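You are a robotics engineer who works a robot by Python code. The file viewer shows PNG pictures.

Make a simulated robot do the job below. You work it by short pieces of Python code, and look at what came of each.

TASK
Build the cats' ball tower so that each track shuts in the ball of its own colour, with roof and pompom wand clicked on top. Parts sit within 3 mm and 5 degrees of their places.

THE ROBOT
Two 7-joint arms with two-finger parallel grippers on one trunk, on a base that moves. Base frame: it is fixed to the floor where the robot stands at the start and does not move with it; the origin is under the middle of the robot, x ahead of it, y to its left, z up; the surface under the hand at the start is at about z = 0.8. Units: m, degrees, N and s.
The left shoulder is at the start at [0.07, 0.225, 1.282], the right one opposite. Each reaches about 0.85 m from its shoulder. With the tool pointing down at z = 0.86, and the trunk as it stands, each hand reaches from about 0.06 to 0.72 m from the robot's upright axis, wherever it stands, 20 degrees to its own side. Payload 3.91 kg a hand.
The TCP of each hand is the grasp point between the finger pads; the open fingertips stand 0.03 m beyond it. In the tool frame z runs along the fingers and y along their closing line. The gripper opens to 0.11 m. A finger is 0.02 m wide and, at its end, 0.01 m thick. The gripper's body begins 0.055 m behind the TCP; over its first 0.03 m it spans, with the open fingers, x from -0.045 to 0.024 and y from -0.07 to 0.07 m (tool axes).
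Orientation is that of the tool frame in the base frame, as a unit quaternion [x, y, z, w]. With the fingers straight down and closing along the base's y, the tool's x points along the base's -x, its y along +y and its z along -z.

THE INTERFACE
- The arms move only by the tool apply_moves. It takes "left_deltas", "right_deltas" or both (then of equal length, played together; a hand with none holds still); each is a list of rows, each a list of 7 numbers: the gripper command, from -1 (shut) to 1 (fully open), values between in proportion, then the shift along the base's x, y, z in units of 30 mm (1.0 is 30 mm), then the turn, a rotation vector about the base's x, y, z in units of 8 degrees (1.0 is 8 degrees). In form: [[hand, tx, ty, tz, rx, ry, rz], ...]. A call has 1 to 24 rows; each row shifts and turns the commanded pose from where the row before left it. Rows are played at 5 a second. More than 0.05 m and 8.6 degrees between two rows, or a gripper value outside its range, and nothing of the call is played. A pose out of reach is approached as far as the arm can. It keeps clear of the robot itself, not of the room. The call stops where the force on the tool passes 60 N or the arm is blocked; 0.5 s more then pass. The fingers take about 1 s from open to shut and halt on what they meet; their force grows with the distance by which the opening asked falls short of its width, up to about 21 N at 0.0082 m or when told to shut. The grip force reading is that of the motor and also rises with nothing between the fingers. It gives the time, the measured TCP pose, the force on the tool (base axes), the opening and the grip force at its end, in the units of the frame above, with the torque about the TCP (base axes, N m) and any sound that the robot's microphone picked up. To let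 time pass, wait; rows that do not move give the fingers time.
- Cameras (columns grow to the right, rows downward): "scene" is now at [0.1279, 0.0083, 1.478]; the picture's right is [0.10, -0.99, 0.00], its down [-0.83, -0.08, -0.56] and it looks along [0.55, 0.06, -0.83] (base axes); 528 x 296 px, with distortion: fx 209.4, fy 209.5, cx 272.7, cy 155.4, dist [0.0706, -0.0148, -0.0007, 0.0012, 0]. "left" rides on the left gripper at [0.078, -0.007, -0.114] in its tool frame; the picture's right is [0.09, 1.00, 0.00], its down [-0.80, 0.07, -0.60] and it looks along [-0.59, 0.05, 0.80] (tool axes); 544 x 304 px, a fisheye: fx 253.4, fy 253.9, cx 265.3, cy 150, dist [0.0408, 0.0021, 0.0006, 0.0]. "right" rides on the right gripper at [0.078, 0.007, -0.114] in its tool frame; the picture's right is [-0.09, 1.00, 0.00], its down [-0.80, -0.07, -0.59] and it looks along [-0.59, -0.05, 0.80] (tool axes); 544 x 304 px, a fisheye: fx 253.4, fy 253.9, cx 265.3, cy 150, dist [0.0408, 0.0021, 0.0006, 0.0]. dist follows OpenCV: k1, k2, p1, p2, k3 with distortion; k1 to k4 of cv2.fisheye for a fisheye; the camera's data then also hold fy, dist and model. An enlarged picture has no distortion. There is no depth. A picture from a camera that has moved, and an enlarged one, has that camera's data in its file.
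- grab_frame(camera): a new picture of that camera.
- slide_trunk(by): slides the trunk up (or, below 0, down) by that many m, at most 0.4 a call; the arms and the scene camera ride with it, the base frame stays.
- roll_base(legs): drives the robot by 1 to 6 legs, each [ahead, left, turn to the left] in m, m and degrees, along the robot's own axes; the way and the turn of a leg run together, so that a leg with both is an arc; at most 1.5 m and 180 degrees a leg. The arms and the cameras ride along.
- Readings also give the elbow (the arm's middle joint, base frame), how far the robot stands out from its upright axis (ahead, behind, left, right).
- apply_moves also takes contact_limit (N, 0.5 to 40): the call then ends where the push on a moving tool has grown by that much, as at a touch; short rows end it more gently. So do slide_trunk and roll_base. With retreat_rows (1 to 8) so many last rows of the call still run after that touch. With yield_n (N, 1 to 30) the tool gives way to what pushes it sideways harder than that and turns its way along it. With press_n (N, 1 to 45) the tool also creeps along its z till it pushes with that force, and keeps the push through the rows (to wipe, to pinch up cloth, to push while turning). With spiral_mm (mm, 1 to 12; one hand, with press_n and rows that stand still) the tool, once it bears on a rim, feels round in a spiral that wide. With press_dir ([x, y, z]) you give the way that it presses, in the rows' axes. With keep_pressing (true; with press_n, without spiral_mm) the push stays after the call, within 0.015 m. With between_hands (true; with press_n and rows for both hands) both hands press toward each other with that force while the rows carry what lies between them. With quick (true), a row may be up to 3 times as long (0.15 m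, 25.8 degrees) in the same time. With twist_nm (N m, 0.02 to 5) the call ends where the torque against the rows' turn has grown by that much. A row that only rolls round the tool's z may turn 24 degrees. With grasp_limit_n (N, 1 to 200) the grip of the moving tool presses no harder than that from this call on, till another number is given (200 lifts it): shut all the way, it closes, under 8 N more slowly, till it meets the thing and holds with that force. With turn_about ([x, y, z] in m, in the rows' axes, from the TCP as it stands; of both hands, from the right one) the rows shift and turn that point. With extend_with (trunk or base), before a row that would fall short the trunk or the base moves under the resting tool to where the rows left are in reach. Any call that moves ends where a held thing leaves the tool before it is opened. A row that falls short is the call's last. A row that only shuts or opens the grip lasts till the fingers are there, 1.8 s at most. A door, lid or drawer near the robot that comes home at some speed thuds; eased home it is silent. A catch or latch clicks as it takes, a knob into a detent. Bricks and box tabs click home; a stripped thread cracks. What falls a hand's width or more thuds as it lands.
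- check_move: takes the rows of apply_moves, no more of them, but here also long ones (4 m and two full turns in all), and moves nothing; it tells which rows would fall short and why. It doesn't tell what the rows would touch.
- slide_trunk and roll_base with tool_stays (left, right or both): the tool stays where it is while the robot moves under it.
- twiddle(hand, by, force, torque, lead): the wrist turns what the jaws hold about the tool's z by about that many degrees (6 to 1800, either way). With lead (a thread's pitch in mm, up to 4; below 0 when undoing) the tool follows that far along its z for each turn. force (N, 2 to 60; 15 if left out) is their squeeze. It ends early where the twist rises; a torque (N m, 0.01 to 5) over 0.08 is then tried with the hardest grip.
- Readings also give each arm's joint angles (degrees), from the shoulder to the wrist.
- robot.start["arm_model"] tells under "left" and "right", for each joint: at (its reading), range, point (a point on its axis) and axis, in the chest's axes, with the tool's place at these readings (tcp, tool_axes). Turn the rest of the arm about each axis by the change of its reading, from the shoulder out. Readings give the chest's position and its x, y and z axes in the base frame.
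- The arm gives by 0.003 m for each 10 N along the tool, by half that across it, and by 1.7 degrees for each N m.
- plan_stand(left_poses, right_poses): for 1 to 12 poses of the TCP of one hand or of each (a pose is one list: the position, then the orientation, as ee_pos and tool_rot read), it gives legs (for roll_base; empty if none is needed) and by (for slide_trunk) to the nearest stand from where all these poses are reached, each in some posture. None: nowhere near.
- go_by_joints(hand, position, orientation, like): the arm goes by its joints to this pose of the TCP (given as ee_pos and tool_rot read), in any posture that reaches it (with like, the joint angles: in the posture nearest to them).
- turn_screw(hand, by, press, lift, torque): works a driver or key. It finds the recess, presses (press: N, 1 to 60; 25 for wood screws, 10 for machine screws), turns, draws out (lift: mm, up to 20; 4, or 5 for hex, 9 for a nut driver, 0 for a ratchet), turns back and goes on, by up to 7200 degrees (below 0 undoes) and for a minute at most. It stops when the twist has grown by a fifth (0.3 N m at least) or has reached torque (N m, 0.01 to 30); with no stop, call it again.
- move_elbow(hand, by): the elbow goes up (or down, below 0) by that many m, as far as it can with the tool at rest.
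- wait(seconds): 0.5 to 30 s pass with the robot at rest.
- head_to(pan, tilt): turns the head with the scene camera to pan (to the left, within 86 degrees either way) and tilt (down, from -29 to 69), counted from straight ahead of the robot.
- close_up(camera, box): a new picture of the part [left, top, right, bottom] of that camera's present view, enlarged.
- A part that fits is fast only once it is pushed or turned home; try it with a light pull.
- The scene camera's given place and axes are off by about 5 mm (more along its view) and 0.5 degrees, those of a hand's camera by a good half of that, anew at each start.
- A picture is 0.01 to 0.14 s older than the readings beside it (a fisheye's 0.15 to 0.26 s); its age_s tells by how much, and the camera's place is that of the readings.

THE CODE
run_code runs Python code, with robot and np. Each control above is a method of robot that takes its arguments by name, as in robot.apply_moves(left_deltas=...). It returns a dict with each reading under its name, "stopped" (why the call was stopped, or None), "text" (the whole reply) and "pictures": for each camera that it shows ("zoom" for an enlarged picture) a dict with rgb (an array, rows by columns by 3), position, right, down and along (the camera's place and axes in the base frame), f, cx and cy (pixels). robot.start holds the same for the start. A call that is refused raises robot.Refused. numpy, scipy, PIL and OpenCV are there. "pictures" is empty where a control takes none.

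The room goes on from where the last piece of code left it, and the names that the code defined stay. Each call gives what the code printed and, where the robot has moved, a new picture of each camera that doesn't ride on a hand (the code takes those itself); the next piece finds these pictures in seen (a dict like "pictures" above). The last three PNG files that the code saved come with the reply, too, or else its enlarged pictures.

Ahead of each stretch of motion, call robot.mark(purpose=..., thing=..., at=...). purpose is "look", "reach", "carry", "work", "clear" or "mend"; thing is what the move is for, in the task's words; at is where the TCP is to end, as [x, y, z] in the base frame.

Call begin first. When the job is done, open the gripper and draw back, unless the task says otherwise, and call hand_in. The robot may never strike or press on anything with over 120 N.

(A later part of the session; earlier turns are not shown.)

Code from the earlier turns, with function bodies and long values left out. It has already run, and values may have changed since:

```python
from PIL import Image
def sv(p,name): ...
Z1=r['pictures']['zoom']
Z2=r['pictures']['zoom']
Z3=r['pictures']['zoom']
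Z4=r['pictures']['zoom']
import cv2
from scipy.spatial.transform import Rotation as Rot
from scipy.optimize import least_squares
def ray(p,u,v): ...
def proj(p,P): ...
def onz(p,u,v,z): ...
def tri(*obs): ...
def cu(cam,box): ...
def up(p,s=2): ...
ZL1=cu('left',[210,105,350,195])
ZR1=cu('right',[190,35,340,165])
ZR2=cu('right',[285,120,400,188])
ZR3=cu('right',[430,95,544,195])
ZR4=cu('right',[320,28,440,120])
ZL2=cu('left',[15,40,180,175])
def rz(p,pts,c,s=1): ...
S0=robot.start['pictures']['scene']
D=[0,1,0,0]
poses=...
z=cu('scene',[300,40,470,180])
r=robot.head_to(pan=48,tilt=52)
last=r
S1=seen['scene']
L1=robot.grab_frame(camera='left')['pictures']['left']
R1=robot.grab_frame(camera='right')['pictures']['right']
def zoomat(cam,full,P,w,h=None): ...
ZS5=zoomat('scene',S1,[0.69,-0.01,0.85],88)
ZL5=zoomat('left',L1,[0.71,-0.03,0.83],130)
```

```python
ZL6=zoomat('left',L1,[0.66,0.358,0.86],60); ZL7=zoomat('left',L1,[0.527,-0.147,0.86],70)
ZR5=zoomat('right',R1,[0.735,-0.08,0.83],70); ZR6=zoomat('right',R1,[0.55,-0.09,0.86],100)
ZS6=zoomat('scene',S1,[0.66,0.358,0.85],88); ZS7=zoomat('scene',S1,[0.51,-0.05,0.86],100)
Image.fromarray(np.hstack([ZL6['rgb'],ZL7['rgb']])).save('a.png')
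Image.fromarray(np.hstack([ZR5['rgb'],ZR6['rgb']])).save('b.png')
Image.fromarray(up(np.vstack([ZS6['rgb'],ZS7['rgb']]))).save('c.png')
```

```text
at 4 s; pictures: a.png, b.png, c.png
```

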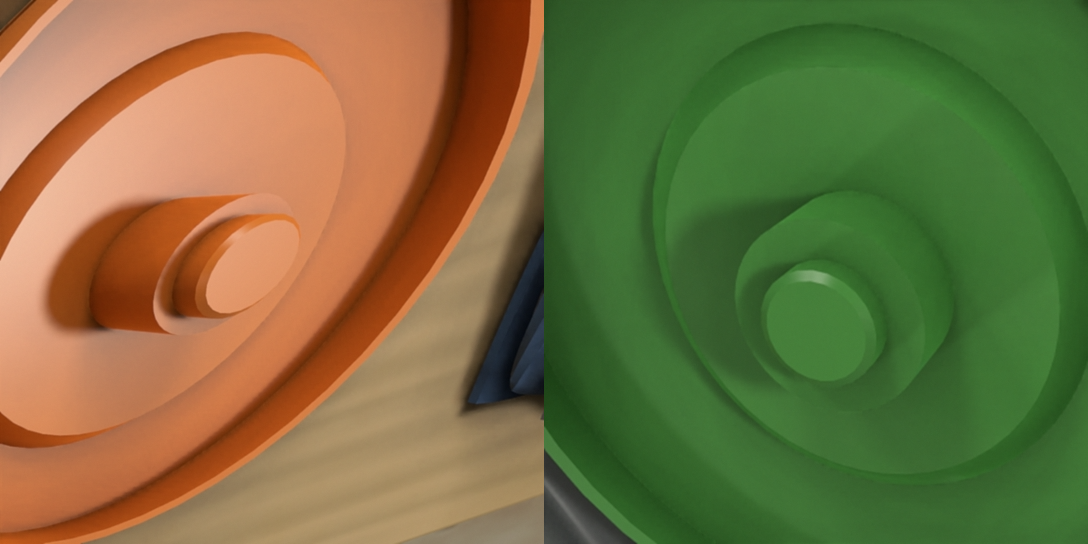

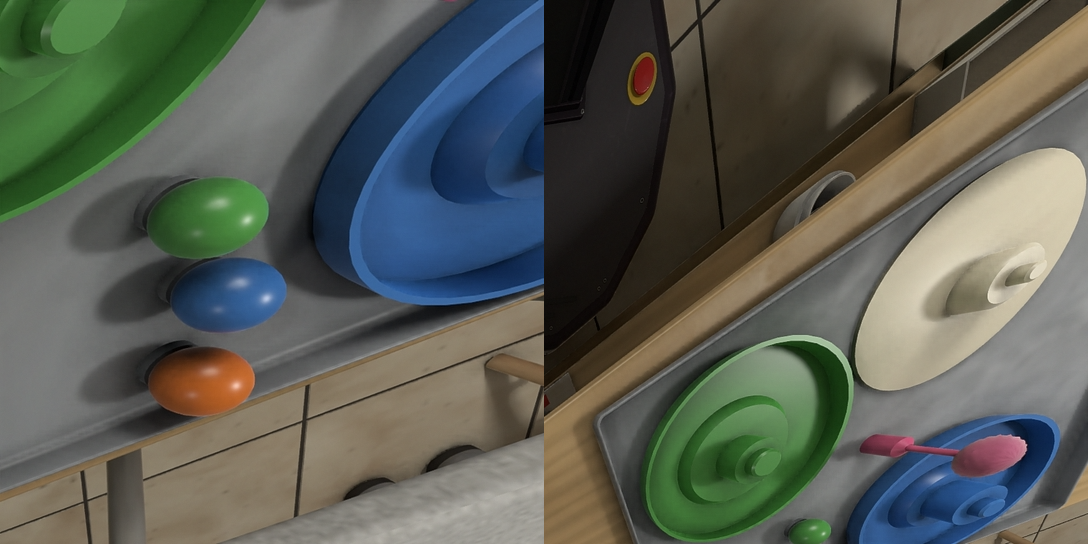

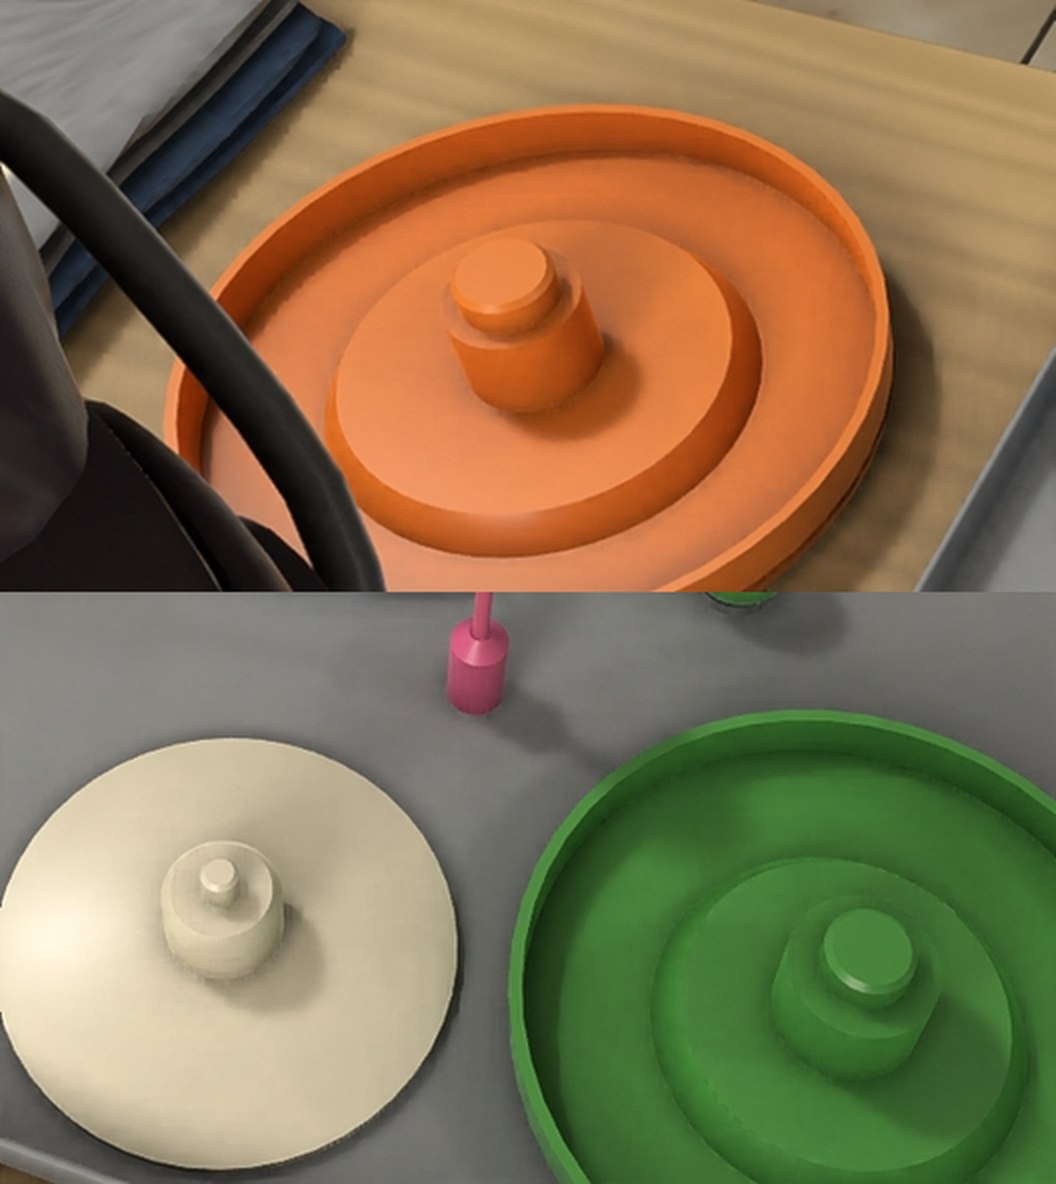

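```python
OBS=[]
def ob(name,cam,p,u,v,s=1,sig=0.0005):
    OBS.append((name,cam,p,(u+.5)/s-.5,(v+.5)/s-.5,sig))
for a in [('op','scene',Z1,218,104),('op','left',ZL1,271,386),('op','right',ZR3,243,316),('gp','scene',Z4,266,115),('gp','right',ZR1,279,345),('gp','left',ZL2,191,304),
 ('rp','scene',Z3,221,112),('rp','right',ZR4,262,356),('rp','left',ZL2,407,284),('gb','scene',Z2,385,167),('gb','right',ZR2,90,357),('pom','scene',Z2,290,167),('pom','right',ZR2,332,339),
 ('bp','scene',Z2,209.5,76.5),('ob','scene',Z2,390,69),('bb','scene',Z2,375.5,116),
 ('bp','scene',ZS5,351,132,2),('ob','scene',ZS5,817,179,2),('bb','scene',ZS5,751,290,2),('gb','scene',ZS5,743,425,2),('pom','scene',ZS5,462,400,2),
 ('bp','left',ZL5,955,597,2),('ob','left',ZL5,428,923,2),('bb','left',ZL5,385,752,2),('gb','left',ZL5,262,588,2),('pom','left',ZL5,464,294,2),
 ('op','left',ZL6,252,266),('gp','left',ZL7,819-544,331),('gb','right',ZR5,207,218),('bb','right',ZR5,228,294),('ob','right',ZR5,201,381),('gp','right',ZR6,766-544,462),('rp','right',ZR6,1037-544,270),('pom','right',ZR6,989-544,457),
 ('op','scene',ZS6,501,271,2),('rp','scene',ZS7,218,873-592,2),('gp','scene',ZS7,869,947-592,2)]: ob(*a)
CAL={c:np.zeros(6) for c in ('scene','left','right')}
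def cor(p,cam,x=None):
    x=CAL[cam] if x is None else x
    M=np.stack([p['right'],p['down'],p['along']],1); M2=M@Rot.from_rotvec(x[3:]).as_matrix()
    q=dict(p); q['position']=np.array(p['position'])+M@x[:3]; q['right'],q['down'],q['along']=M2.T; return q
PT={}
def ba(extra=None,verbose=True):
    names=sorted({o[0] for o in OBS if sum(1 for k in OBS if k[0]==o[0])>1}); cams=list(CAL)
    x0=np.concatenate([CAL[c] for c in cams]+[tri(*[(o[2],o[3],o[4]) for o in OBS if o[0]==n])[0] for n in names])
    def f(x,rep=False):
        res=[];C={c:x[6*i:6*i+6] for i,c in enumerate(cams)};P={n:x[18+3*i:21+3*i] for i,n in enumerate(names)}
        for n,c,p,u,v,sig in OBS:
            if n not in P: continue
            o,d=ray(cor(p,c,C[c]),u,v); e=np.cross(d,P[n]-o); res+=list(e/sig)
            if rep and np.linalg.norm(e)>0.0008: print(n,c,round(np.linalg.norm(e),4))
        for c in cams:
            k=1 if c=='scene' else .6
            res+=list(C[c][:3]/(0.004*k))+list(C[c][3:]/(np.radians(.4)*k))
        if extra: res+=list(extra(C,P))
        return np.array(res)
    r=least_squares(f,x0); f(r.x,True)
    sd=np.sqrt(np.diag(np.linalg.inv(r.jac.T@r.jac)))
    for i,c in enumerate(cams): CAL[c]=r.x[6*i:6*i+6]; print(c,CAL[c][:3],np.degrees(CAL[c][3:]))
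    for i,n in enumerate(names): PT[n]=r.x[18+3*i:21+3*i]; print(n,PT[n],sd[18+3*i:21+3*i])
ba()
def ori(yaw,tilt=0):
    return Rot.from_euler('z',yaw,degrees=True)*Rot.from_euler('y',-tilt,degrees=True)*Rot.from_quat([0,1,0,0])
from scipy.interpolate import make_interp_spline
def grip(w): return float(np.clip(w/0.055-1,-1,1))
def path_rows(p0,R0,way,R1,g,step=0.04,rstep=7.5,rfrac=0.8,rad=0.04,g0=None,nmin=2,rstart=0.0):
    pts=[np.array(p0,float)]+[np.array(w,float) for w in way]
    dense=[pts[0]]
    for i in range(1,len(pts)-1):
        a,b,c=pts[i-1:i+2]; la,lc=np.linalg.norm(a-b),np.linalg.norm(c-b); k=min(rad,la/2,lc/2)
        A=b+(a-b)/la*k; C=b+(c-b)/lc*k
        for t in np.linspace(0,1,12): dense.append((1-t)**2*A+2*t*(1-t)*b+t*t*C)
    dense.append(pts[-1]); dense=np.array(dense)
    s=np.r_[0,np.cumsum(np.linalg.norm(np.diff(dense,axis=0),axis=1))]
    rv=(R1*R0.inv()).as_rotvec(degrees=True)
    n=nmin
    while True:
        w=np.minimum(1,np.minimum(np.arange(1,n+1)/2.5,np.arange(n,0,-1)/3.5)); u=np.r_[0,np.cumsum(w)]/w.sum()
        ur=np.clip((u-rstart)/(rfrac-rstart),0,1)
        if np.diff(u).max()*s[-1]<=step and np.diff(ur).max()*np.linalg.norm(rv)<=rstep: break
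        n+=1
    P=np.stack([np.interp(u*s[-1],s,dense[:,k]) for k in range(3)],1)
    return [[g]+list((P[i+1]-P[i])/0.03)+list(rv*(ur[i+1]-ur[i])/8) for i in range(n)]
def pose(r=None):
    r=r or last; return np.array(r['left_ee_pos']),Rot.from_quat(r['left_tool_rot'])
def rep(r):
    print('\n'.join(l for l in r['text'].split('\n') if not l.startswith(('right_','stands','chest','head','trunk','robot x'))))
def go(way,R1,g,check=False,kw={},**k):
    global last
    p0,R0=pose(); rows=path_rows(p0,R0,way,R1 if R1 is not None else R0,g,**k)
    if check: print(len(rows),robot.check_move(left_deltas=rows[:24])['text']); return
    assert len(rows)<=24,len(rows)
    last=robot.apply_moves(left_deltas=rows,**kw); rep(last); return last
b=PT['ob']
go([[b[0],b[1],0.95],[b[0],b[1],0.846]],ori(-15),grip(0.065),check=True)
```

```text
op left 0.0013
op right 0.002
rp right 0.0008
rp left 0.0011
bb left 0.0009
op left 0.0009
gp left 0.0017
bb right 0.0008
ob right 0.0009
gp right 0.0019
scene [ 0.0023 -0.0041  0.0058] [-0.03   -0.03   -0.0832]
left [ 0.0039 -0.0011 -0.0009] [ 0.1072 -0.0421  0.1017]
right [-0.001  -0.001  -0.0018] [-0.0758 -0.0598  0.2784]
bb [ 0.7413 -0.0759  0.8257] [0.0014 0.0012 0.002 ]
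bp [0.7403 0.0638 0.8582] [0.0022 0.0013 0.003 ]
gb [ 0.6862 -0.0841  0.8258] [0.0013 0.0011 0.002 ]
gp [ 0.5274 -0.1488  0.864 ] [0.0011 0.0009 0.0018]
ob [ 0.7969 -0.0879  0.8255] [0.0016 0.0013 0.0021]
op [0.662  0.3617 0.8666] [0.0013 0.0015 0.002 ]
pom [ 0.6138 -0.0061  0.9036] [0.0011 0.0011 0.0019]
rp [0.4955 0.0455 0.8555] [0.001  0.001  0.0018]
13 left hand would fall short: row 8, 9, 10, 11, 12, 13 (row 8: joint 1, 2 at its end (1 is at the shoulder); short by 0.014 m and 1.0 degrees; another posture of the arm reaches the last pose; with extend_with the robot looks for a place from which the rows are in reach)
at 4 s; pictures: scene
```

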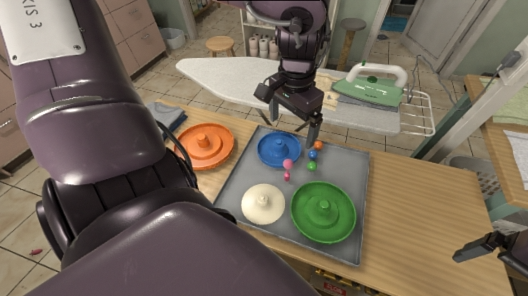

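```python
AM=robot.start['arm_model']['left']; q_at=np.array(AM['at']); lim=np.array(AM['range']); AP=np.array(AM['point']); AA=np.array(AM['axis']); AA/=np.linalg.norm(AA,axis=1)[:,None]
print(last['chest axes'],last['chest position'])
CH=Rot.from_euler('z',-30.2,degrees=True).as_matrix(); CP=np.array(last['chest position'])
TA=np.array(AM['tool_axes']).T
def fk(q):
    R=np.eye(3);t=np.zeros(3);pts=[]
    Rs=Rot.from_rotvec(AA*np.radians(np.array(q)-q_at)[:,None]).as_matrix()
    for i in range(7):
        pts.append(CP+CH@(R@AP[i]+t))
        t=R@(AP[i]-Rs[i]@AP[i])+t; R=R@Rs[i]
    return CP+CH@(R@AM['tcp']+t),CH@R@TA,np.array(pts)
print(fk(last['left_joint angles'])[:2],last['left_ee_pos'])
mid=lim.mean(1);half=(lim[:,1]-lim[:,0])/2
def ik(p,R,q0,w=0.01,w0=0.0):
    def f(q):
        P,M,_=fk(q)
        return np.r_[(P-p)*10,Rot.from_matrix(M@R.as_matrix().T).as_rotvec()*3,w*((q-mid)/half)**3,w0*(q-q0)/90]
    r=least_squares(f,np.clip(q0,lim[:,0]+.1,lim[:,1]-.1),bounds=(lim[:,0],lim[:,1]),x_scale=50,max_nfev=80)
    return r.x,np.linalg.norm(r.fun[:6])
qs=np.array([110,20,90,60,40,40,0.])
rng=np.random.default_rng(0)
for yaw in (-15,165):
  S=[]
  for k in range(25):
    q,e=ik(np.array([0.797,-0.088,0.846]),ori(yaw),rng.uniform(lim[:,0],lim[:,1]))
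    if e<0.01 and not any(np.abs(q-s).max()<15 for s in S): S.append(q); print(yaw,np.round(q),round(e,4),fk(q)[2][3])
```

```text
[[0.8641, -0.5033, -0.0035], [0.5033, 0.8641, -0.0006], [0.0034, -0.0012, 1.0]] [0.0822, -0.0808, 1.2814]
(array([ 0.56  , -0.0121,  1.1402]), array([[-0.8646,  0.5025,  0.0052],
       [ 0.5025,  0.8646, -0.0017],
       [-0.0053,  0.0012, -1.    ]])) [0.563, -0.0139, 1.138]
-15 [  79.    8.  133.   23.   60.   31. -118.] 0.0002 [ 0.5271 -0.0173  1.2113]
-15 [ 46.  16.   6.  36. -45. -81.  44.] 0.0 [0.4853 0.0404 1.0971]
-15 [ 53.   2.  17.  29.  55. -75. -51.] 0.0004 [ 0.4776 -0.0311  1.1179]
-15 [ 58.  21. -16.  19. -62. -62.  65.] 0.0005 [0.5188 0.0415 1.1497]
-15 [  78.   18. -128.   23.  -60.   31.  123.] 0.0002 [0.5344 0.0059 1.212 ]
165 [ 79.   7. 134.  24.  59.  32.  60.] 0.0002 [ 0.5269 -0.02    1.2143]
165 [ 53.   2.  17.  29.  54. -75. 130.] 0.0 [ 0.4769 -0.0305  1.1164]
165 [  52.   19.   -4.   27.  -57.  -72. -122.] 0.0002 [0.5056 0.0451 1.125 ]
165 [  79.   19. -129.   25.  -58.   32.  -55.] 0.0002 [0.5359 0.0085 1.2154]
at 4 s; pictures: none, as the robot has not moved
```

```python
def ori2(az,tilt=0):
    # az: heading of tool x (camera side), tilt: fingers lean that way
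    return Rot.from_euler('z',az,degrees=True)*Rot.from_euler('y',-tilt,degrees=True)*Rot.from_quat([1,0,0,0])
q0=np.array(last['left_joint angles'])
qb=np.array([90,30,-110,60,-60,32,-40.])
for n,p,R in [('pre',[0.77,-0.08,1.04],ori2(-15)),('ob',[0.797,-0.088,0.845],ori2(-15)),('drop',[0.62,0.275,0.85],ori2(10)),('green',[0.527,-0.149,0.858],ori2(-20)),('tower',[0.662,0.362,0.91],ori2(10)),('towerhi',[0.662,0.362,1.08],ori2(10)),('roof',[0.495,0.045,0.853],ori2(0)),('roofhi',[0.495,0.045,1.05],ori2(0)),('wand',[0.604,-0.006,0.833],ori2(0,45)),('wandT',[0.652,0.362,1.04],ori2(15,45))]:
    q,e=ik(np.array(p),R,qb); print(n,np.round(q),round(e,4),fk(q)[2][3])
for p in ([0.77,-0.08,1.04],[0.70,-0.06,1.06],[0.65,-0.04,1.08]):
  q1,e=ik(np.array(p),ori2(-15),qb); print(np.round(q1))
  for t in np.linspace(0,1,9):
    P,M,pts=fk(q0+(q1-q0)*t); print(round(t,2),P,M[:,2],pts[3])
print(tri((S0,313,58),(S1,332,86)))
```

```text
pre [ 111.   35. -131.   62.  -73.   28.  -49.] 0.0 [0.541  0.0938 1.362 ]
ob [  79.   19. -130.   25.  -58.   32.  -55.] 0.0002 [0.5356 0.008  1.2148]
drop [  7.  97. -50.  90. -48.   7. -51.] 0.0001 [0.4112 0.3339 1.3025]
green [  83.   39. -113.  101.  -64.  -10.  -18.] 0.0 [0.5489 0.1072 1.2472]
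tower [  8.  99. -46.  73. -56.  18. -65.] 0.0001 [0.4095 0.3336 1.3158]
towerhi [  2. 125. -43.  84. -54.  39. -58.] 0.0 [0.3846 0.2944 1.4455]
roof [ 49.  80. -84. 122. -64. -23. -24.] 0.0 [0.4477 0.3032 1.2359]
roofhi [ 149.   77. -147.  139.  -84.    9.   -4.] 0.1822 [0.4437 0.3038 1.3402]
wand [ 31.  69. -88. 114.  18. -65. -82.] 0.0005 [0.4458 0.2835 1.1759]
wandT [ 51. 132. -89. 117. -15. -15. -59.] 0.0004 [0.2448 0.3567 1.3995]
[ 111.   35. -131.   62.  -73.   28.  -49.]
0.0 [ 0.56   -0.0121  1.1402] [ 0.0052 -0.0017 -1.    ] [0.432  0.2494 1.4527]
0.12 [0.6045 0.0394 1.1367] [-0.0154 -0.1908 -0.9815] [0.4073 0.3037 1.409 ]
0.25 [0.6271 0.0649 1.1025] [-0.058  -0.3772 -0.9243] [0.401  0.3321 1.3491]
0.38 [0.636  0.0506 1.052 ] [-0.1338 -0.5175 -0.8452] [0.4159 0.3317 1.2895]
0.5 [0.6368 0.004  1.0044] [-0.2365 -0.577  -0.7817] [0.4482 0.3047 1.2462]
0.62 [ 0.6361 -0.0514  0.9712] [-0.3312 -0.539  -0.7744] [0.4884 0.2579 1.2308]
0.75 [ 0.6485 -0.0909  0.9567] [-0.3572 -0.4104 -0.8391] [0.5247 0.201  1.2479]
0.88 [ 0.6921 -0.1007  0.9714] [-0.2533 -0.2189 -0.9423] [0.5451 0.1437 1.2947]
1.0 [ 0.77 -0.08  1.04] [ 0. -0. -1.] [0.541  0.0938 1.362 ]
[ 121.   46. -131.   87.  -74.   22.  -38.]
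0.0 [ 0.56   -0.0121  1.1402] [ 0.0052 -0.0017 -1.    ] [0.432  0.2494 1.4527]
0.12 [0.5938 0.0381 1.1393] [ 0.0035 -0.1542 -0.9881] [0.403  0.3023 1.4164]
0.25 [0.6083 0.0594 1.114 ] [-0.0292 -0.3164 -0.9482] [0.3925 0.3328 1.3635]
0.38 [0.6126 0.0438 1.0776] [-0.0951 -0.4486 -0.8887] [0.4035 0.338  1.3096]
0.5 [0.6111 0.0005 1.045 ] [-0.1846 -0.5134 -0.8381] [0.4325 0.3198 1.2701]
0.62 [ 0.608  -0.0497  1.0234] [-0.2651 -0.4898 -0.8306] [0.4706 0.2845 1.2567]
0.75 [ 0.6134 -0.0849  1.0135] [-0.2853 -0.3807 -0.8796] [0.5056 0.2406 1.2741]
0.88 [ 0.642  -0.0904  1.0202] [-0.1992 -0.2083 -0.9576] [0.5258 0.1972 1.3197]
1.0 [ 0.7  -0.06  1.06] [ 0. -0. -1.] [0.522  0.1616 1.3848]
[ 130.   54. -133.  102.  -77.   20.  -33.]
0.0 [ 0.56   -0.0121  1.1402] [ 0.0052 -0.0017 -1.    ] [0.432  0.2494 1.4527]
0.12 [0.5869 0.039  1.1412] [ 0.0125 -0.1309 -0.9913] [0.3997 0.3017 1.4209]
0.25 [0.5951 0.0594 1.1206] [-0.0159 -0.2787 -0.9603] [0.3859 0.3336 1.3718]
0.38 [0.5947 0.044  1.0911] [-0.077  -0.4056 -0.9108] [0.3939 0.342  1.3206]
0.5 [0.5898 0.0036 1.0662] [-0.1592 -0.4719 -0.8672] [0.4203 0.3289 1.2831]
0.62 [ 0.5836 -0.0418  1.0514] [-0.2312 -0.4548 -0.8601] [0.4561 0.3001 1.2706]
0.75 [ 0.5847 -0.072   1.0455] [-0.2468 -0.3557 -0.9014] [0.4891 0.2642 1.2877]
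0.88 [ 0.6051 -0.0736  1.051 ] [-0.1691 -0.1956 -0.966 ] [0.5074 0.2298 1.3318]
1.0 [ 0.65 -0.04  1.08] [ 0. -0. -1.] [0.5016 0.204  1.3937]
(array([ 1.0857, -0.0838,  0.904 ]), [0.0049, 0.0049])
at 4 s; pictures: none, as the robot has not moved
```

```python
robot.mark(purpose='reach',thing='orange ball',at=[0.797,-0.088,0.845])
last=robot.go_by_joints(hand='left',position=[0.71,-0.062,1.05],orientation=[float(x) for x in ori2(-15).as_quat()],like=[115,47,-125,85,-73,22,-38]); rep(last)
go([[b[0],b[1],0.95],[b[0],b[1],0.845]],ori2(-15),grip(0.065),check=True)
L2=robot.grab_frame(camera='left')['pictures']['left']; sv({'rgb':up(L2)},'a.png')
```

```text
clock: 9.6
left_ee_pos: [0.7095, -0.0608, 1.0484]
left_tool_rot: [0.992, -0.13, 0.0, 0.001]
left_contact_force: [0.3, -0.2, -0.4]
left_wrist_torque: [0.02, -0.01, 0.02]
left_width: 0.1099
left_finger_force: 0.1
left_joint angles: [115.9, 48.2, -123.8, 85.0, -77.4, 17.9, -40.8]
left_elbow: [0.5283, 0.1643, 1.3638]
8 every row is in reach
at 10 s; pictures: scene, a.png
```

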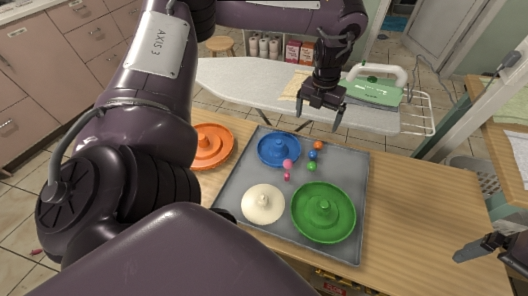

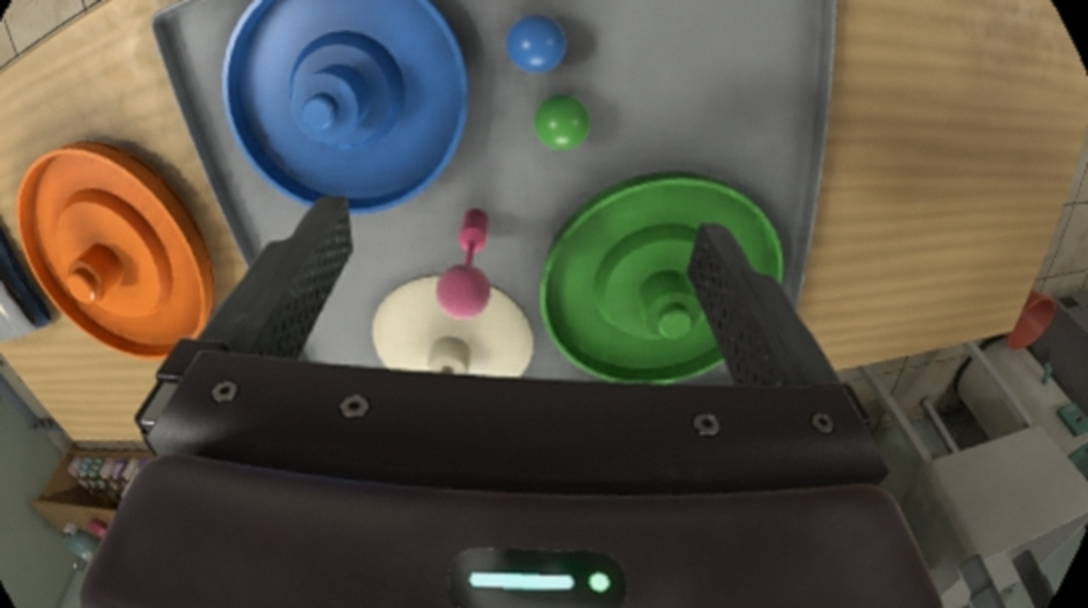

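```python
ZZ={n:zoomat('left',L2,PT[n],54) for n in ('op','gp','bp','bb','gb','pom')}
ks=list(ZZ)
for i,f in enumerate('abc'):
    Image.fromarray(np.hstack([ZZ[ks[2*i]]['rgb'],ZZ[ks[2*i+1]]['rgb']])).save(f+'.png')
for n in ZZ: print(n,proj(cor(ZZ[n],'left'),PT[n]))
ZW=zoomat('left',L2,[0.6138,-0.0061,0.85],60)
```

```text
op [[297.8732 285.4727]]
gp [[250.0265 278.2043]]
bp [[280.0974 311.7245]]
bb [[247.3711 252.7633]]
gb [[242.5771 305.0035]]
pom [[257.9664 286.375 ]]
at 10 s; pictures: a.png, b.png, c.png
```

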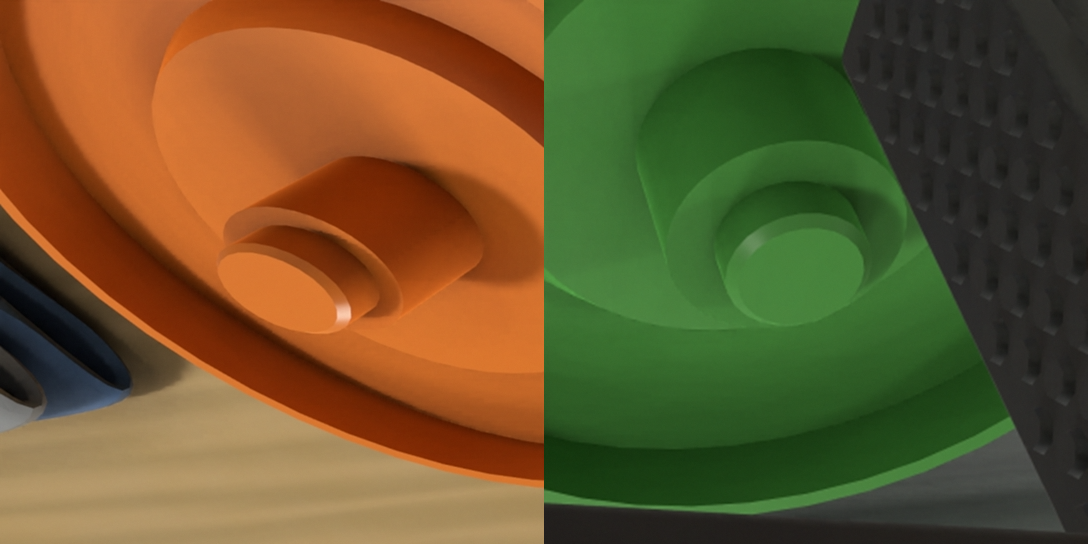

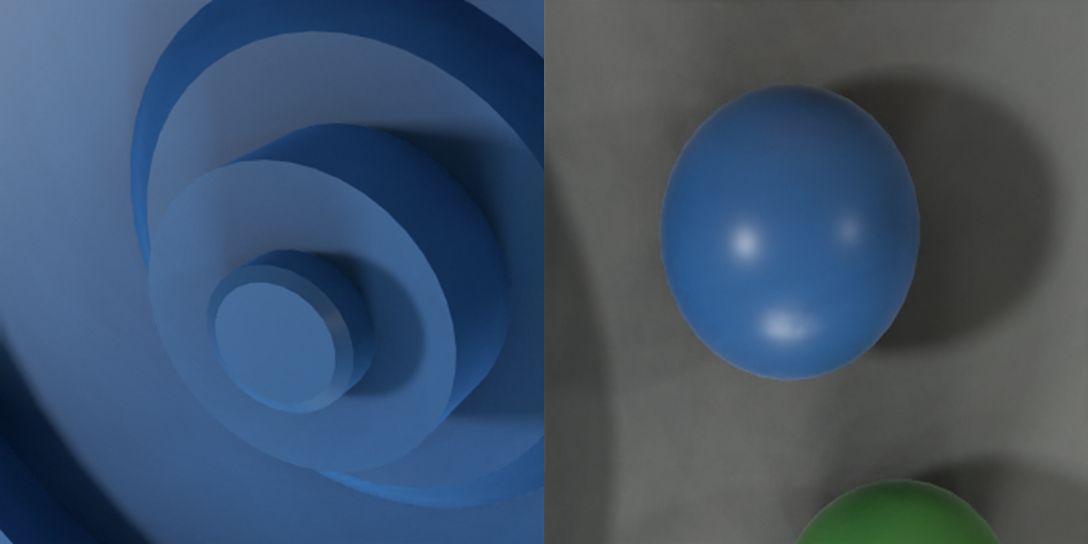

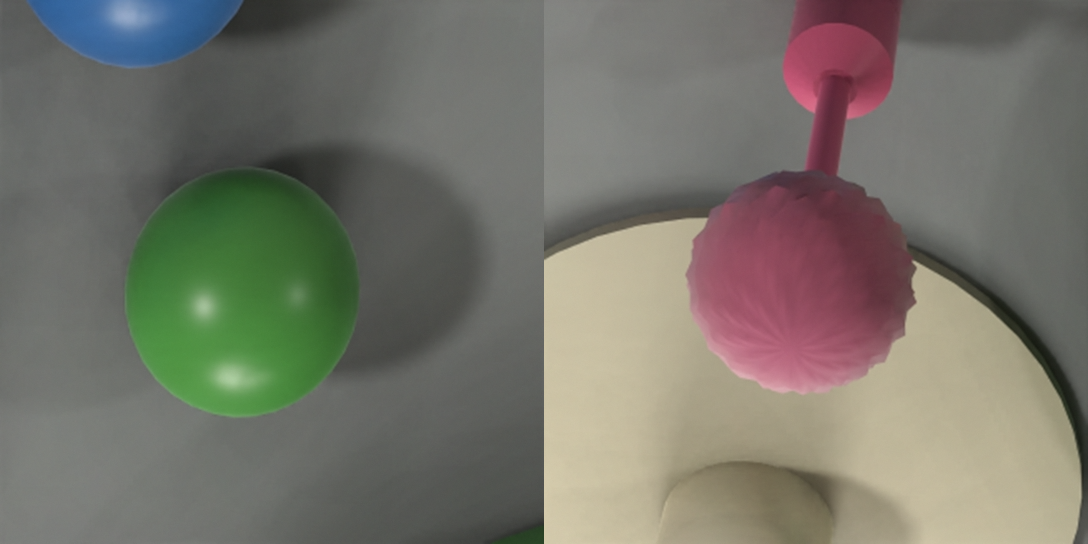

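```python
for i in range(16): OBS[i]=OBS[i][:5]+(0.002,)
for n,u,v in [('op',278,292),('gp',794-544,276),('bp',275,342),('bb',790.5-544,235),('gb',242,292),('pom',801-544,282)]: ob(n,'left',ZZ[n],u,v)
ba()
print(ZZ['op']['position'],L2['position'])
```

```text
op left 0.0028
op right 0.0024
gp right 0.0025
gp left 0.0034
rp right 0.0018
rp left 0.0024
gb right 0.0016
pom right 0.0016
ob scene 0.0011
gp left 0.001
gp right 0.0012
scene [ 0.0027 -0.0036  0.0049] [ 0.0627 -0.0713 -0.0767]
left [ 0.002  -0.0009  0.0004] [0.1732 0.2349 0.2947]
right [-0.0004  0.0004 -0.0014] [-0.1854 -0.0704  0.1287]
bb [ 0.7429 -0.0758  0.8247] [0.0005 0.0004 0.0021]
bp [0.737  0.0633 0.8635] [0.0006 0.0005 0.002 ]
gb [ 0.6875 -0.084   0.825 ] [0.0004 0.0003 0.002 ]
gp [ 0.5281 -0.1488  0.8635] [0.0004 0.0004 0.0019]
ob [ 0.798  -0.0877  0.8249] [0.001  0.0005 0.0023]
op [0.6623 0.3622 0.8678] [0.0009 0.0011 0.002 ]
pom [ 0.6148 -0.0061  0.9032] [0.0004 0.0003 0.0019]
rp [0.4971 0.0464 0.8537] [0.0007 0.0007 0.0021]
[ 0.7884 -0.0752  1.1628] [ 0.7884 -0.0752  1.1628]
at 10 s; pictures: none, as the robot has not moved
```

```python
b=PT['ob']
robot.mark(purpose='reach',thing='orange ball',at=[float(b[0]),float(b[1]),0.843])
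go([[b[0],b[1],0.93],[b[0],b[1],0.843]],ori2(-15),grip(0.06))
def lcam(name='a.png'):
    L=robot.grab_frame(camera='left')['pictures']['left']; sv({'rgb':up(L)},name); return L
L3=lcam()
R3=robot.grab_frame(camera='right')['pictures']['right']
z=zoomat('right',R3,b,60); sv(z,'b.png')
```

```text
clock: 12.3
left_ee_pos: [0.7992, -0.0886, 0.846]
left_tool_rot: [0.992, -0.129, 0.0, -0.002]
left_contact_force: [0.3, 0.2, 0.1]
left_wrist_torque: [-0.01, -0.01, 0.01]
left_width: 0.0602
left_finger_force: 0.0
left_joint angles: [81.4, 21.2, -130.6, 30.9, -56.5, 30.8, -52.3]
left_elbow: [0.5393, 0.0176, 1.2273]
left joints allow a turn about the tool's z of: [130.0, -240.0]
at 12 s; pictures: scene, a.png, b.png
```

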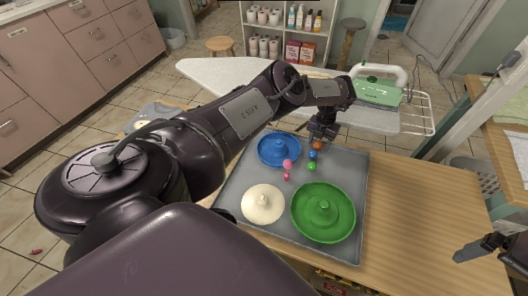

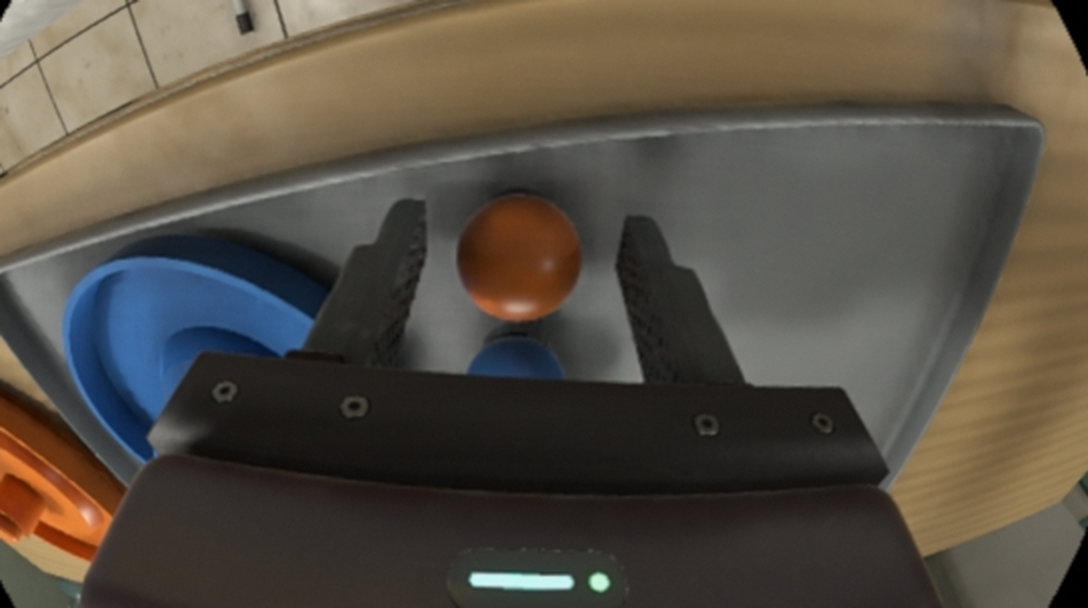

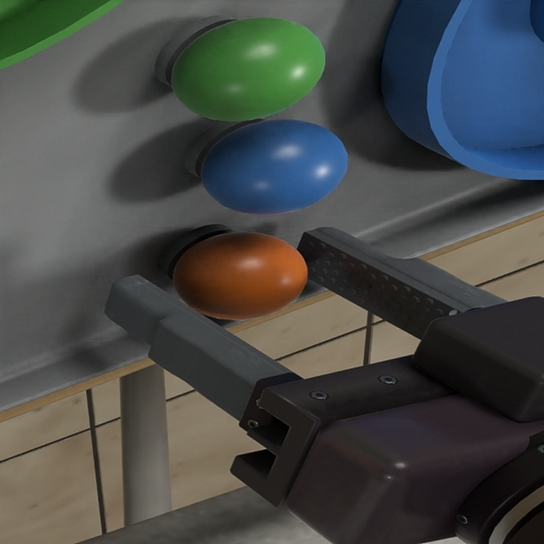

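```python
ob('ob','left',L3,519.5,257,2); ba()
def intool(P):
    p,R=pose(); return R.inv().apply(np.array(P)-p)
print(intool(PT['ob']))
last=robot.apply_moves(left_deltas=[[-1,0,0,0,0,0,0]],grasp_limit_n=10); rep(last)
L=lcam()
```

```text
op left 0.0028
op right 0.0024
gp right 0.0025
gp left 0.0034
rp right 0.0018
rp left 0.0025
gb right 0.0015
pom right 0.0015
ob scene 0.0011
gp left 0.001
gp right 0.0012
scene [ 0.0025 -0.0036  0.0048] [ 0.0543 -0.0579 -0.0645]
left [ 0.0019 -0.0009  0.0004] [0.1716 0.2468 0.3139]
right [-0.0004  0.0003 -0.0015] [-0.1825 -0.0925  0.1361]
bb [ 0.7429 -0.0758  0.8245] [0.0005 0.0003 0.002 ]
bp [0.7371 0.0633 0.8634] [0.0006 0.0005 0.002 ]
gb [ 0.6876 -0.084   0.8248] [0.0004 0.0003 0.002 ]
gp [ 0.5281 -0.1488  0.8634] [0.0004 0.0004 0.0018]
ob [ 0.7981 -0.0878  0.8247] [0.0006 0.0004 0.0019]
op [0.6624 0.3623 0.8676] [0.0008 0.0011 0.002 ]
pom [ 0.6148 -0.0061  0.903 ] [0.0004 0.0003 0.0018]
rp [0.4971 0.0464 0.8535] [0.0007 0.0007 0.0021]
[-0.0013 -0.0003  0.0213]
clock: 14.5
left_ee_pos: [0.799, -0.0881, 0.8459]
left_tool_rot: [0.991, -0.131, 0.0, 0.0]
left_contact_force: [-1.0, 0.6, 1.7]
left_mean force: [-0.11, 0.45, 0.25]
left_wrist_torque: [0.05, 0.06, 0.02]
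left_width: 0.0367
left_finger_force: 10.2
left_joint angles: [81.3, 21.2, -130.6, 30.6, -56.4, 31.0, -52.6]
left_elbow: [0.5395, 0.0181, 1.2273]
left joints allow a turn about the tool's z of: [130.0, -240.0]
at 14 s; pictures: scene, a.png
```

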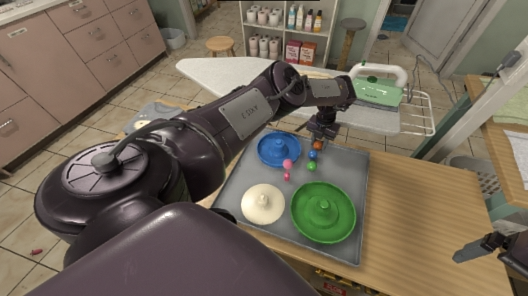

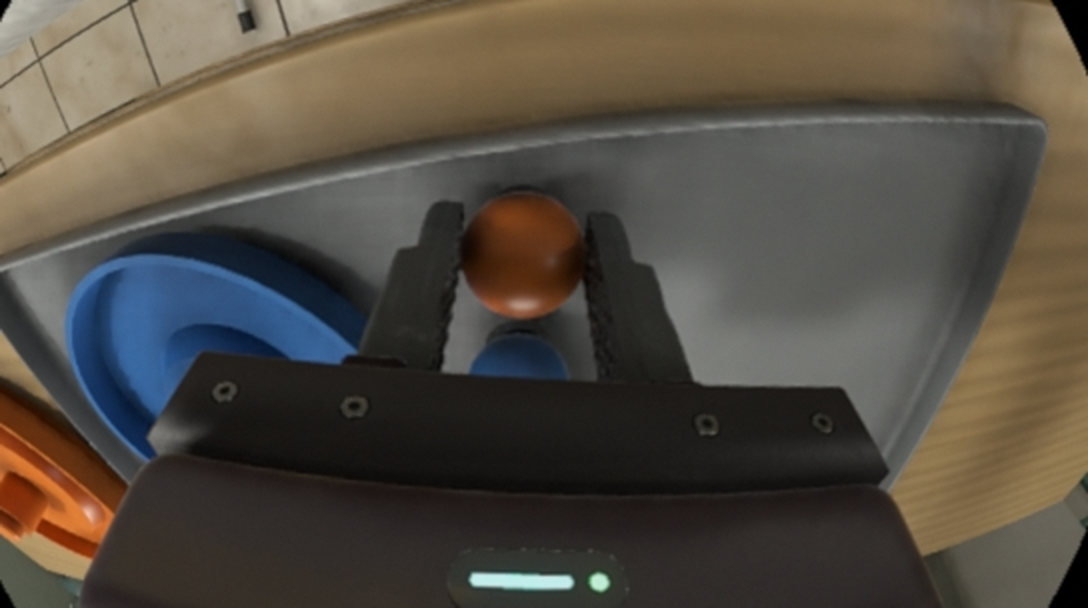

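```python
def azv(a): return np.array([np.cos(np.radians(a)),np.sin(np.radians(a)),0])
p,_=pose(); t=PT['op']+0.0955*azv(-15)
robot.mark(purpose='carry',thing='orange ball',at=[float(t[0]),float(t[1]),0.853])
way=[[p[0]-0.003,p[1],0.96],[t[0],t[1],0.96]]
go(way,ori2(-15),-1,check=True,rad=0.06)
go(way,ori2(-15),-1,rad=0.06)
L4=lcam()
ZO=zoomat('left',L4,PT['op'],60); sv({'rgb':up(ZO)},'b.png')
```

```text
16 every row is in reach
clock: 18.6
left_ee_pos: [0.7543, 0.3373, 0.9577]
left_tool_rot: [0.991, -0.131, -0.001, 0.001]
left_contact_force: [0.2, 0.0, -0.4]
left_wrist_torque: [-0.02, 0.05, 0.01]
left_width: 0.0367
left_finger_force: 9.6
left_joint angles: [106.2, 75.5, -131.9, 47.6, -72.6, 20.4, -101.0]
left_elbow: [0.4759, 0.2818, 1.2932]
left joints allow a turn about the tool's z of: [70.0, -280.0]
at 19 s; pictures: scene, a.png, b.png
```

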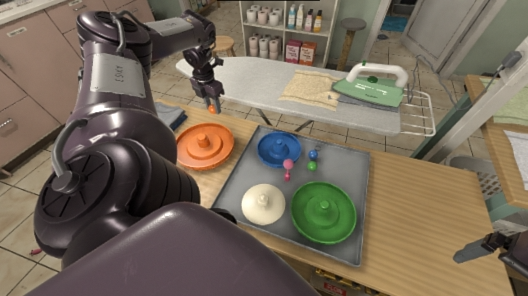

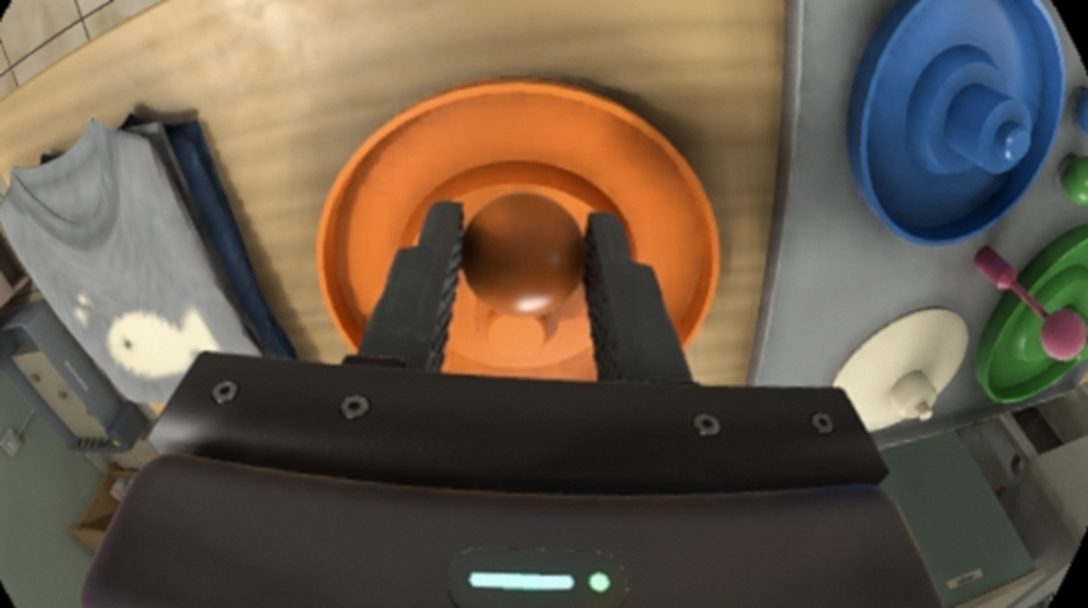

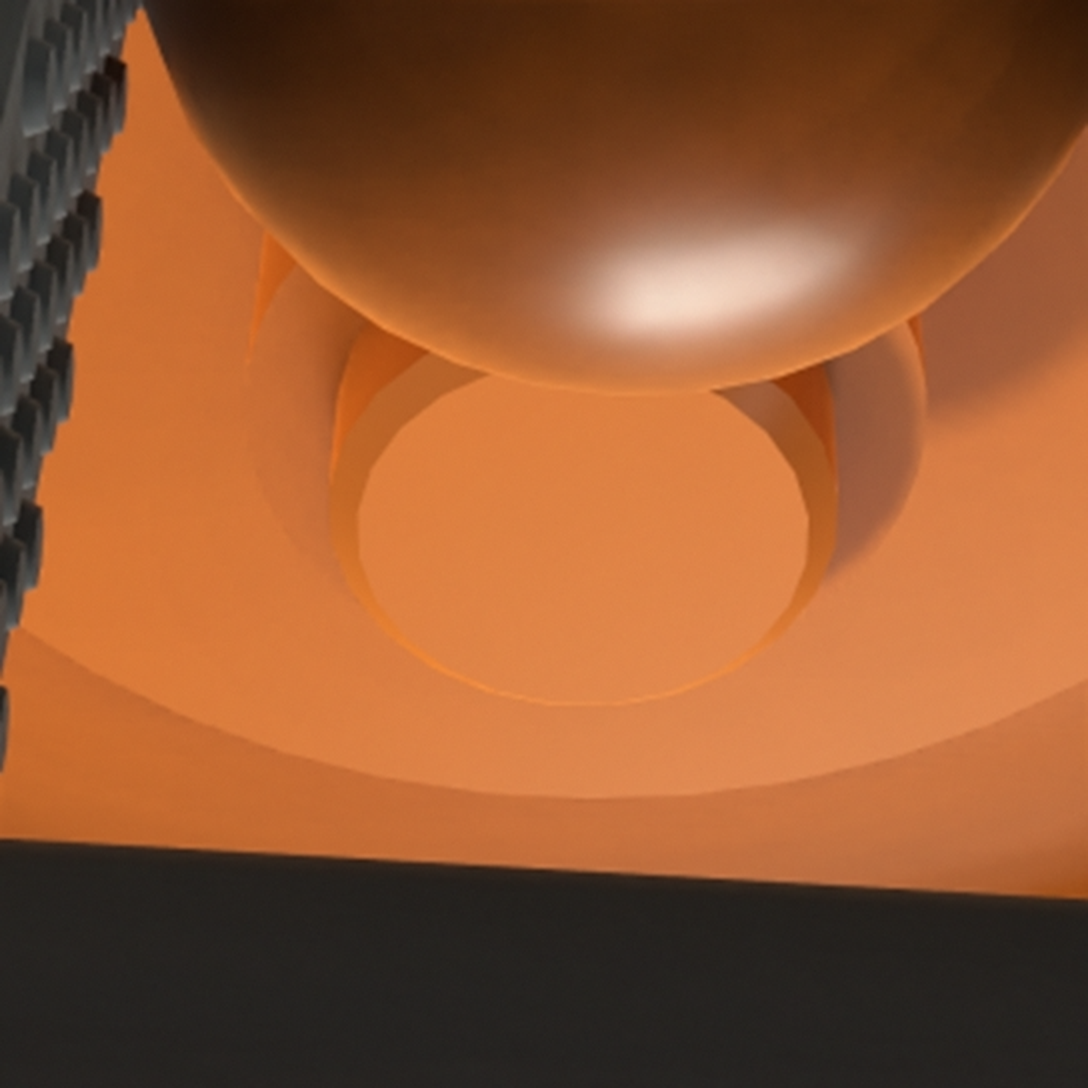

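```python
ob('op','left',ZO,583.5,535,2)
ZZ4={n:zoomat('left',L4,PT[n],44) for n in ('bp','rp')}
Image.fromarray(np.hstack([ZZ4['bp']['rgb'],ZZ4['rp']['rgb']])).save('a.png')
ba()
for n in ZZ4: print(n,proj(cor(ZZ4[n],'left'),PT[n]))
def overlay(p,cam,circles,s=2):
    im=up(p,s).copy(); q=cor(p,cam); a=np.linspace(0,2*np.pi,90,endpoint=False)
    for c,r,z in circles:
        P=np.stack([c[0]+r*np.cos(a),c[1]+r*np.sin(a),z+0*a],1)
        for u,v in (proj(q,P)+.5)*s-.5:
            if abs(u)<5000 and abs(v)<5000: cv2.circle(im,(int(round(u)),int(round(v))),1,(255,255,255),-1)
    return im
ZO2=cu('left',[155,30,365,190]); c=PT['op']
Image.fromarray(overlay(ZO2,'left',[(c,0.12,c[2]-0.039),(c,0.074,c[2]-0.057),(c,0.066,c[2]-0.044),(c,0.115,c[2]-0.057),(c,0.015,c[2]),(c,0.0225,c[2]-0.012)])).save('b.png')
```

```text
op scene 0.0013
op left 0.0053
op right 0.0014
gp right 0.0016
gp left 0.005
rp scene 0.0012
rp right 0.0009
rp left 0.0043
gb scene 0.0009
gb right 0.0012
pom scene 0.001
pom right 0.0015
bp scene 0.0012
ob scene 0.0011
bb scene 0.0009
gp left 0.0013
gp right 0.0012
gp left 0.0011
op left 0.0018
scene [ 0.0005 -0.0038  0.009 ] [0.1442 0.1793 0.095 ]
left [0.0025 0.0004 0.0017] [0.2305 0.0909 0.4895]
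right [ 0.0008  0.0014 -0.0028] [-0.0971 -0.1597  0.2116]
bb [ 0.742  -0.0762  0.8274] [0.0004 0.0003 0.0019]
bp [0.7366 0.0618 0.8662] [0.0005 0.0004 0.0019]
gb [ 0.6871 -0.0841  0.8274] [0.0004 0.0003 0.0019]
gp [ 0.5285 -0.1479  0.8652] [0.0004 0.0003 0.0018]
ob [ 0.7975 -0.0884  0.8267] [0.0006 0.0004 0.0018]
op [0.664  0.3582 0.8699] [0.0006 0.0005 0.0018]
pom [ 0.6151 -0.0064  0.9052] [0.0004 0.0003 0.0018]
rp [0.4979 0.0462 0.8562] [0.0007 0.0007 0.002 ]
bp [[250.0344 288.3367]]
rp [[256.9568 263.8353]]
at 19 s; pictures: a.png, b.png
```

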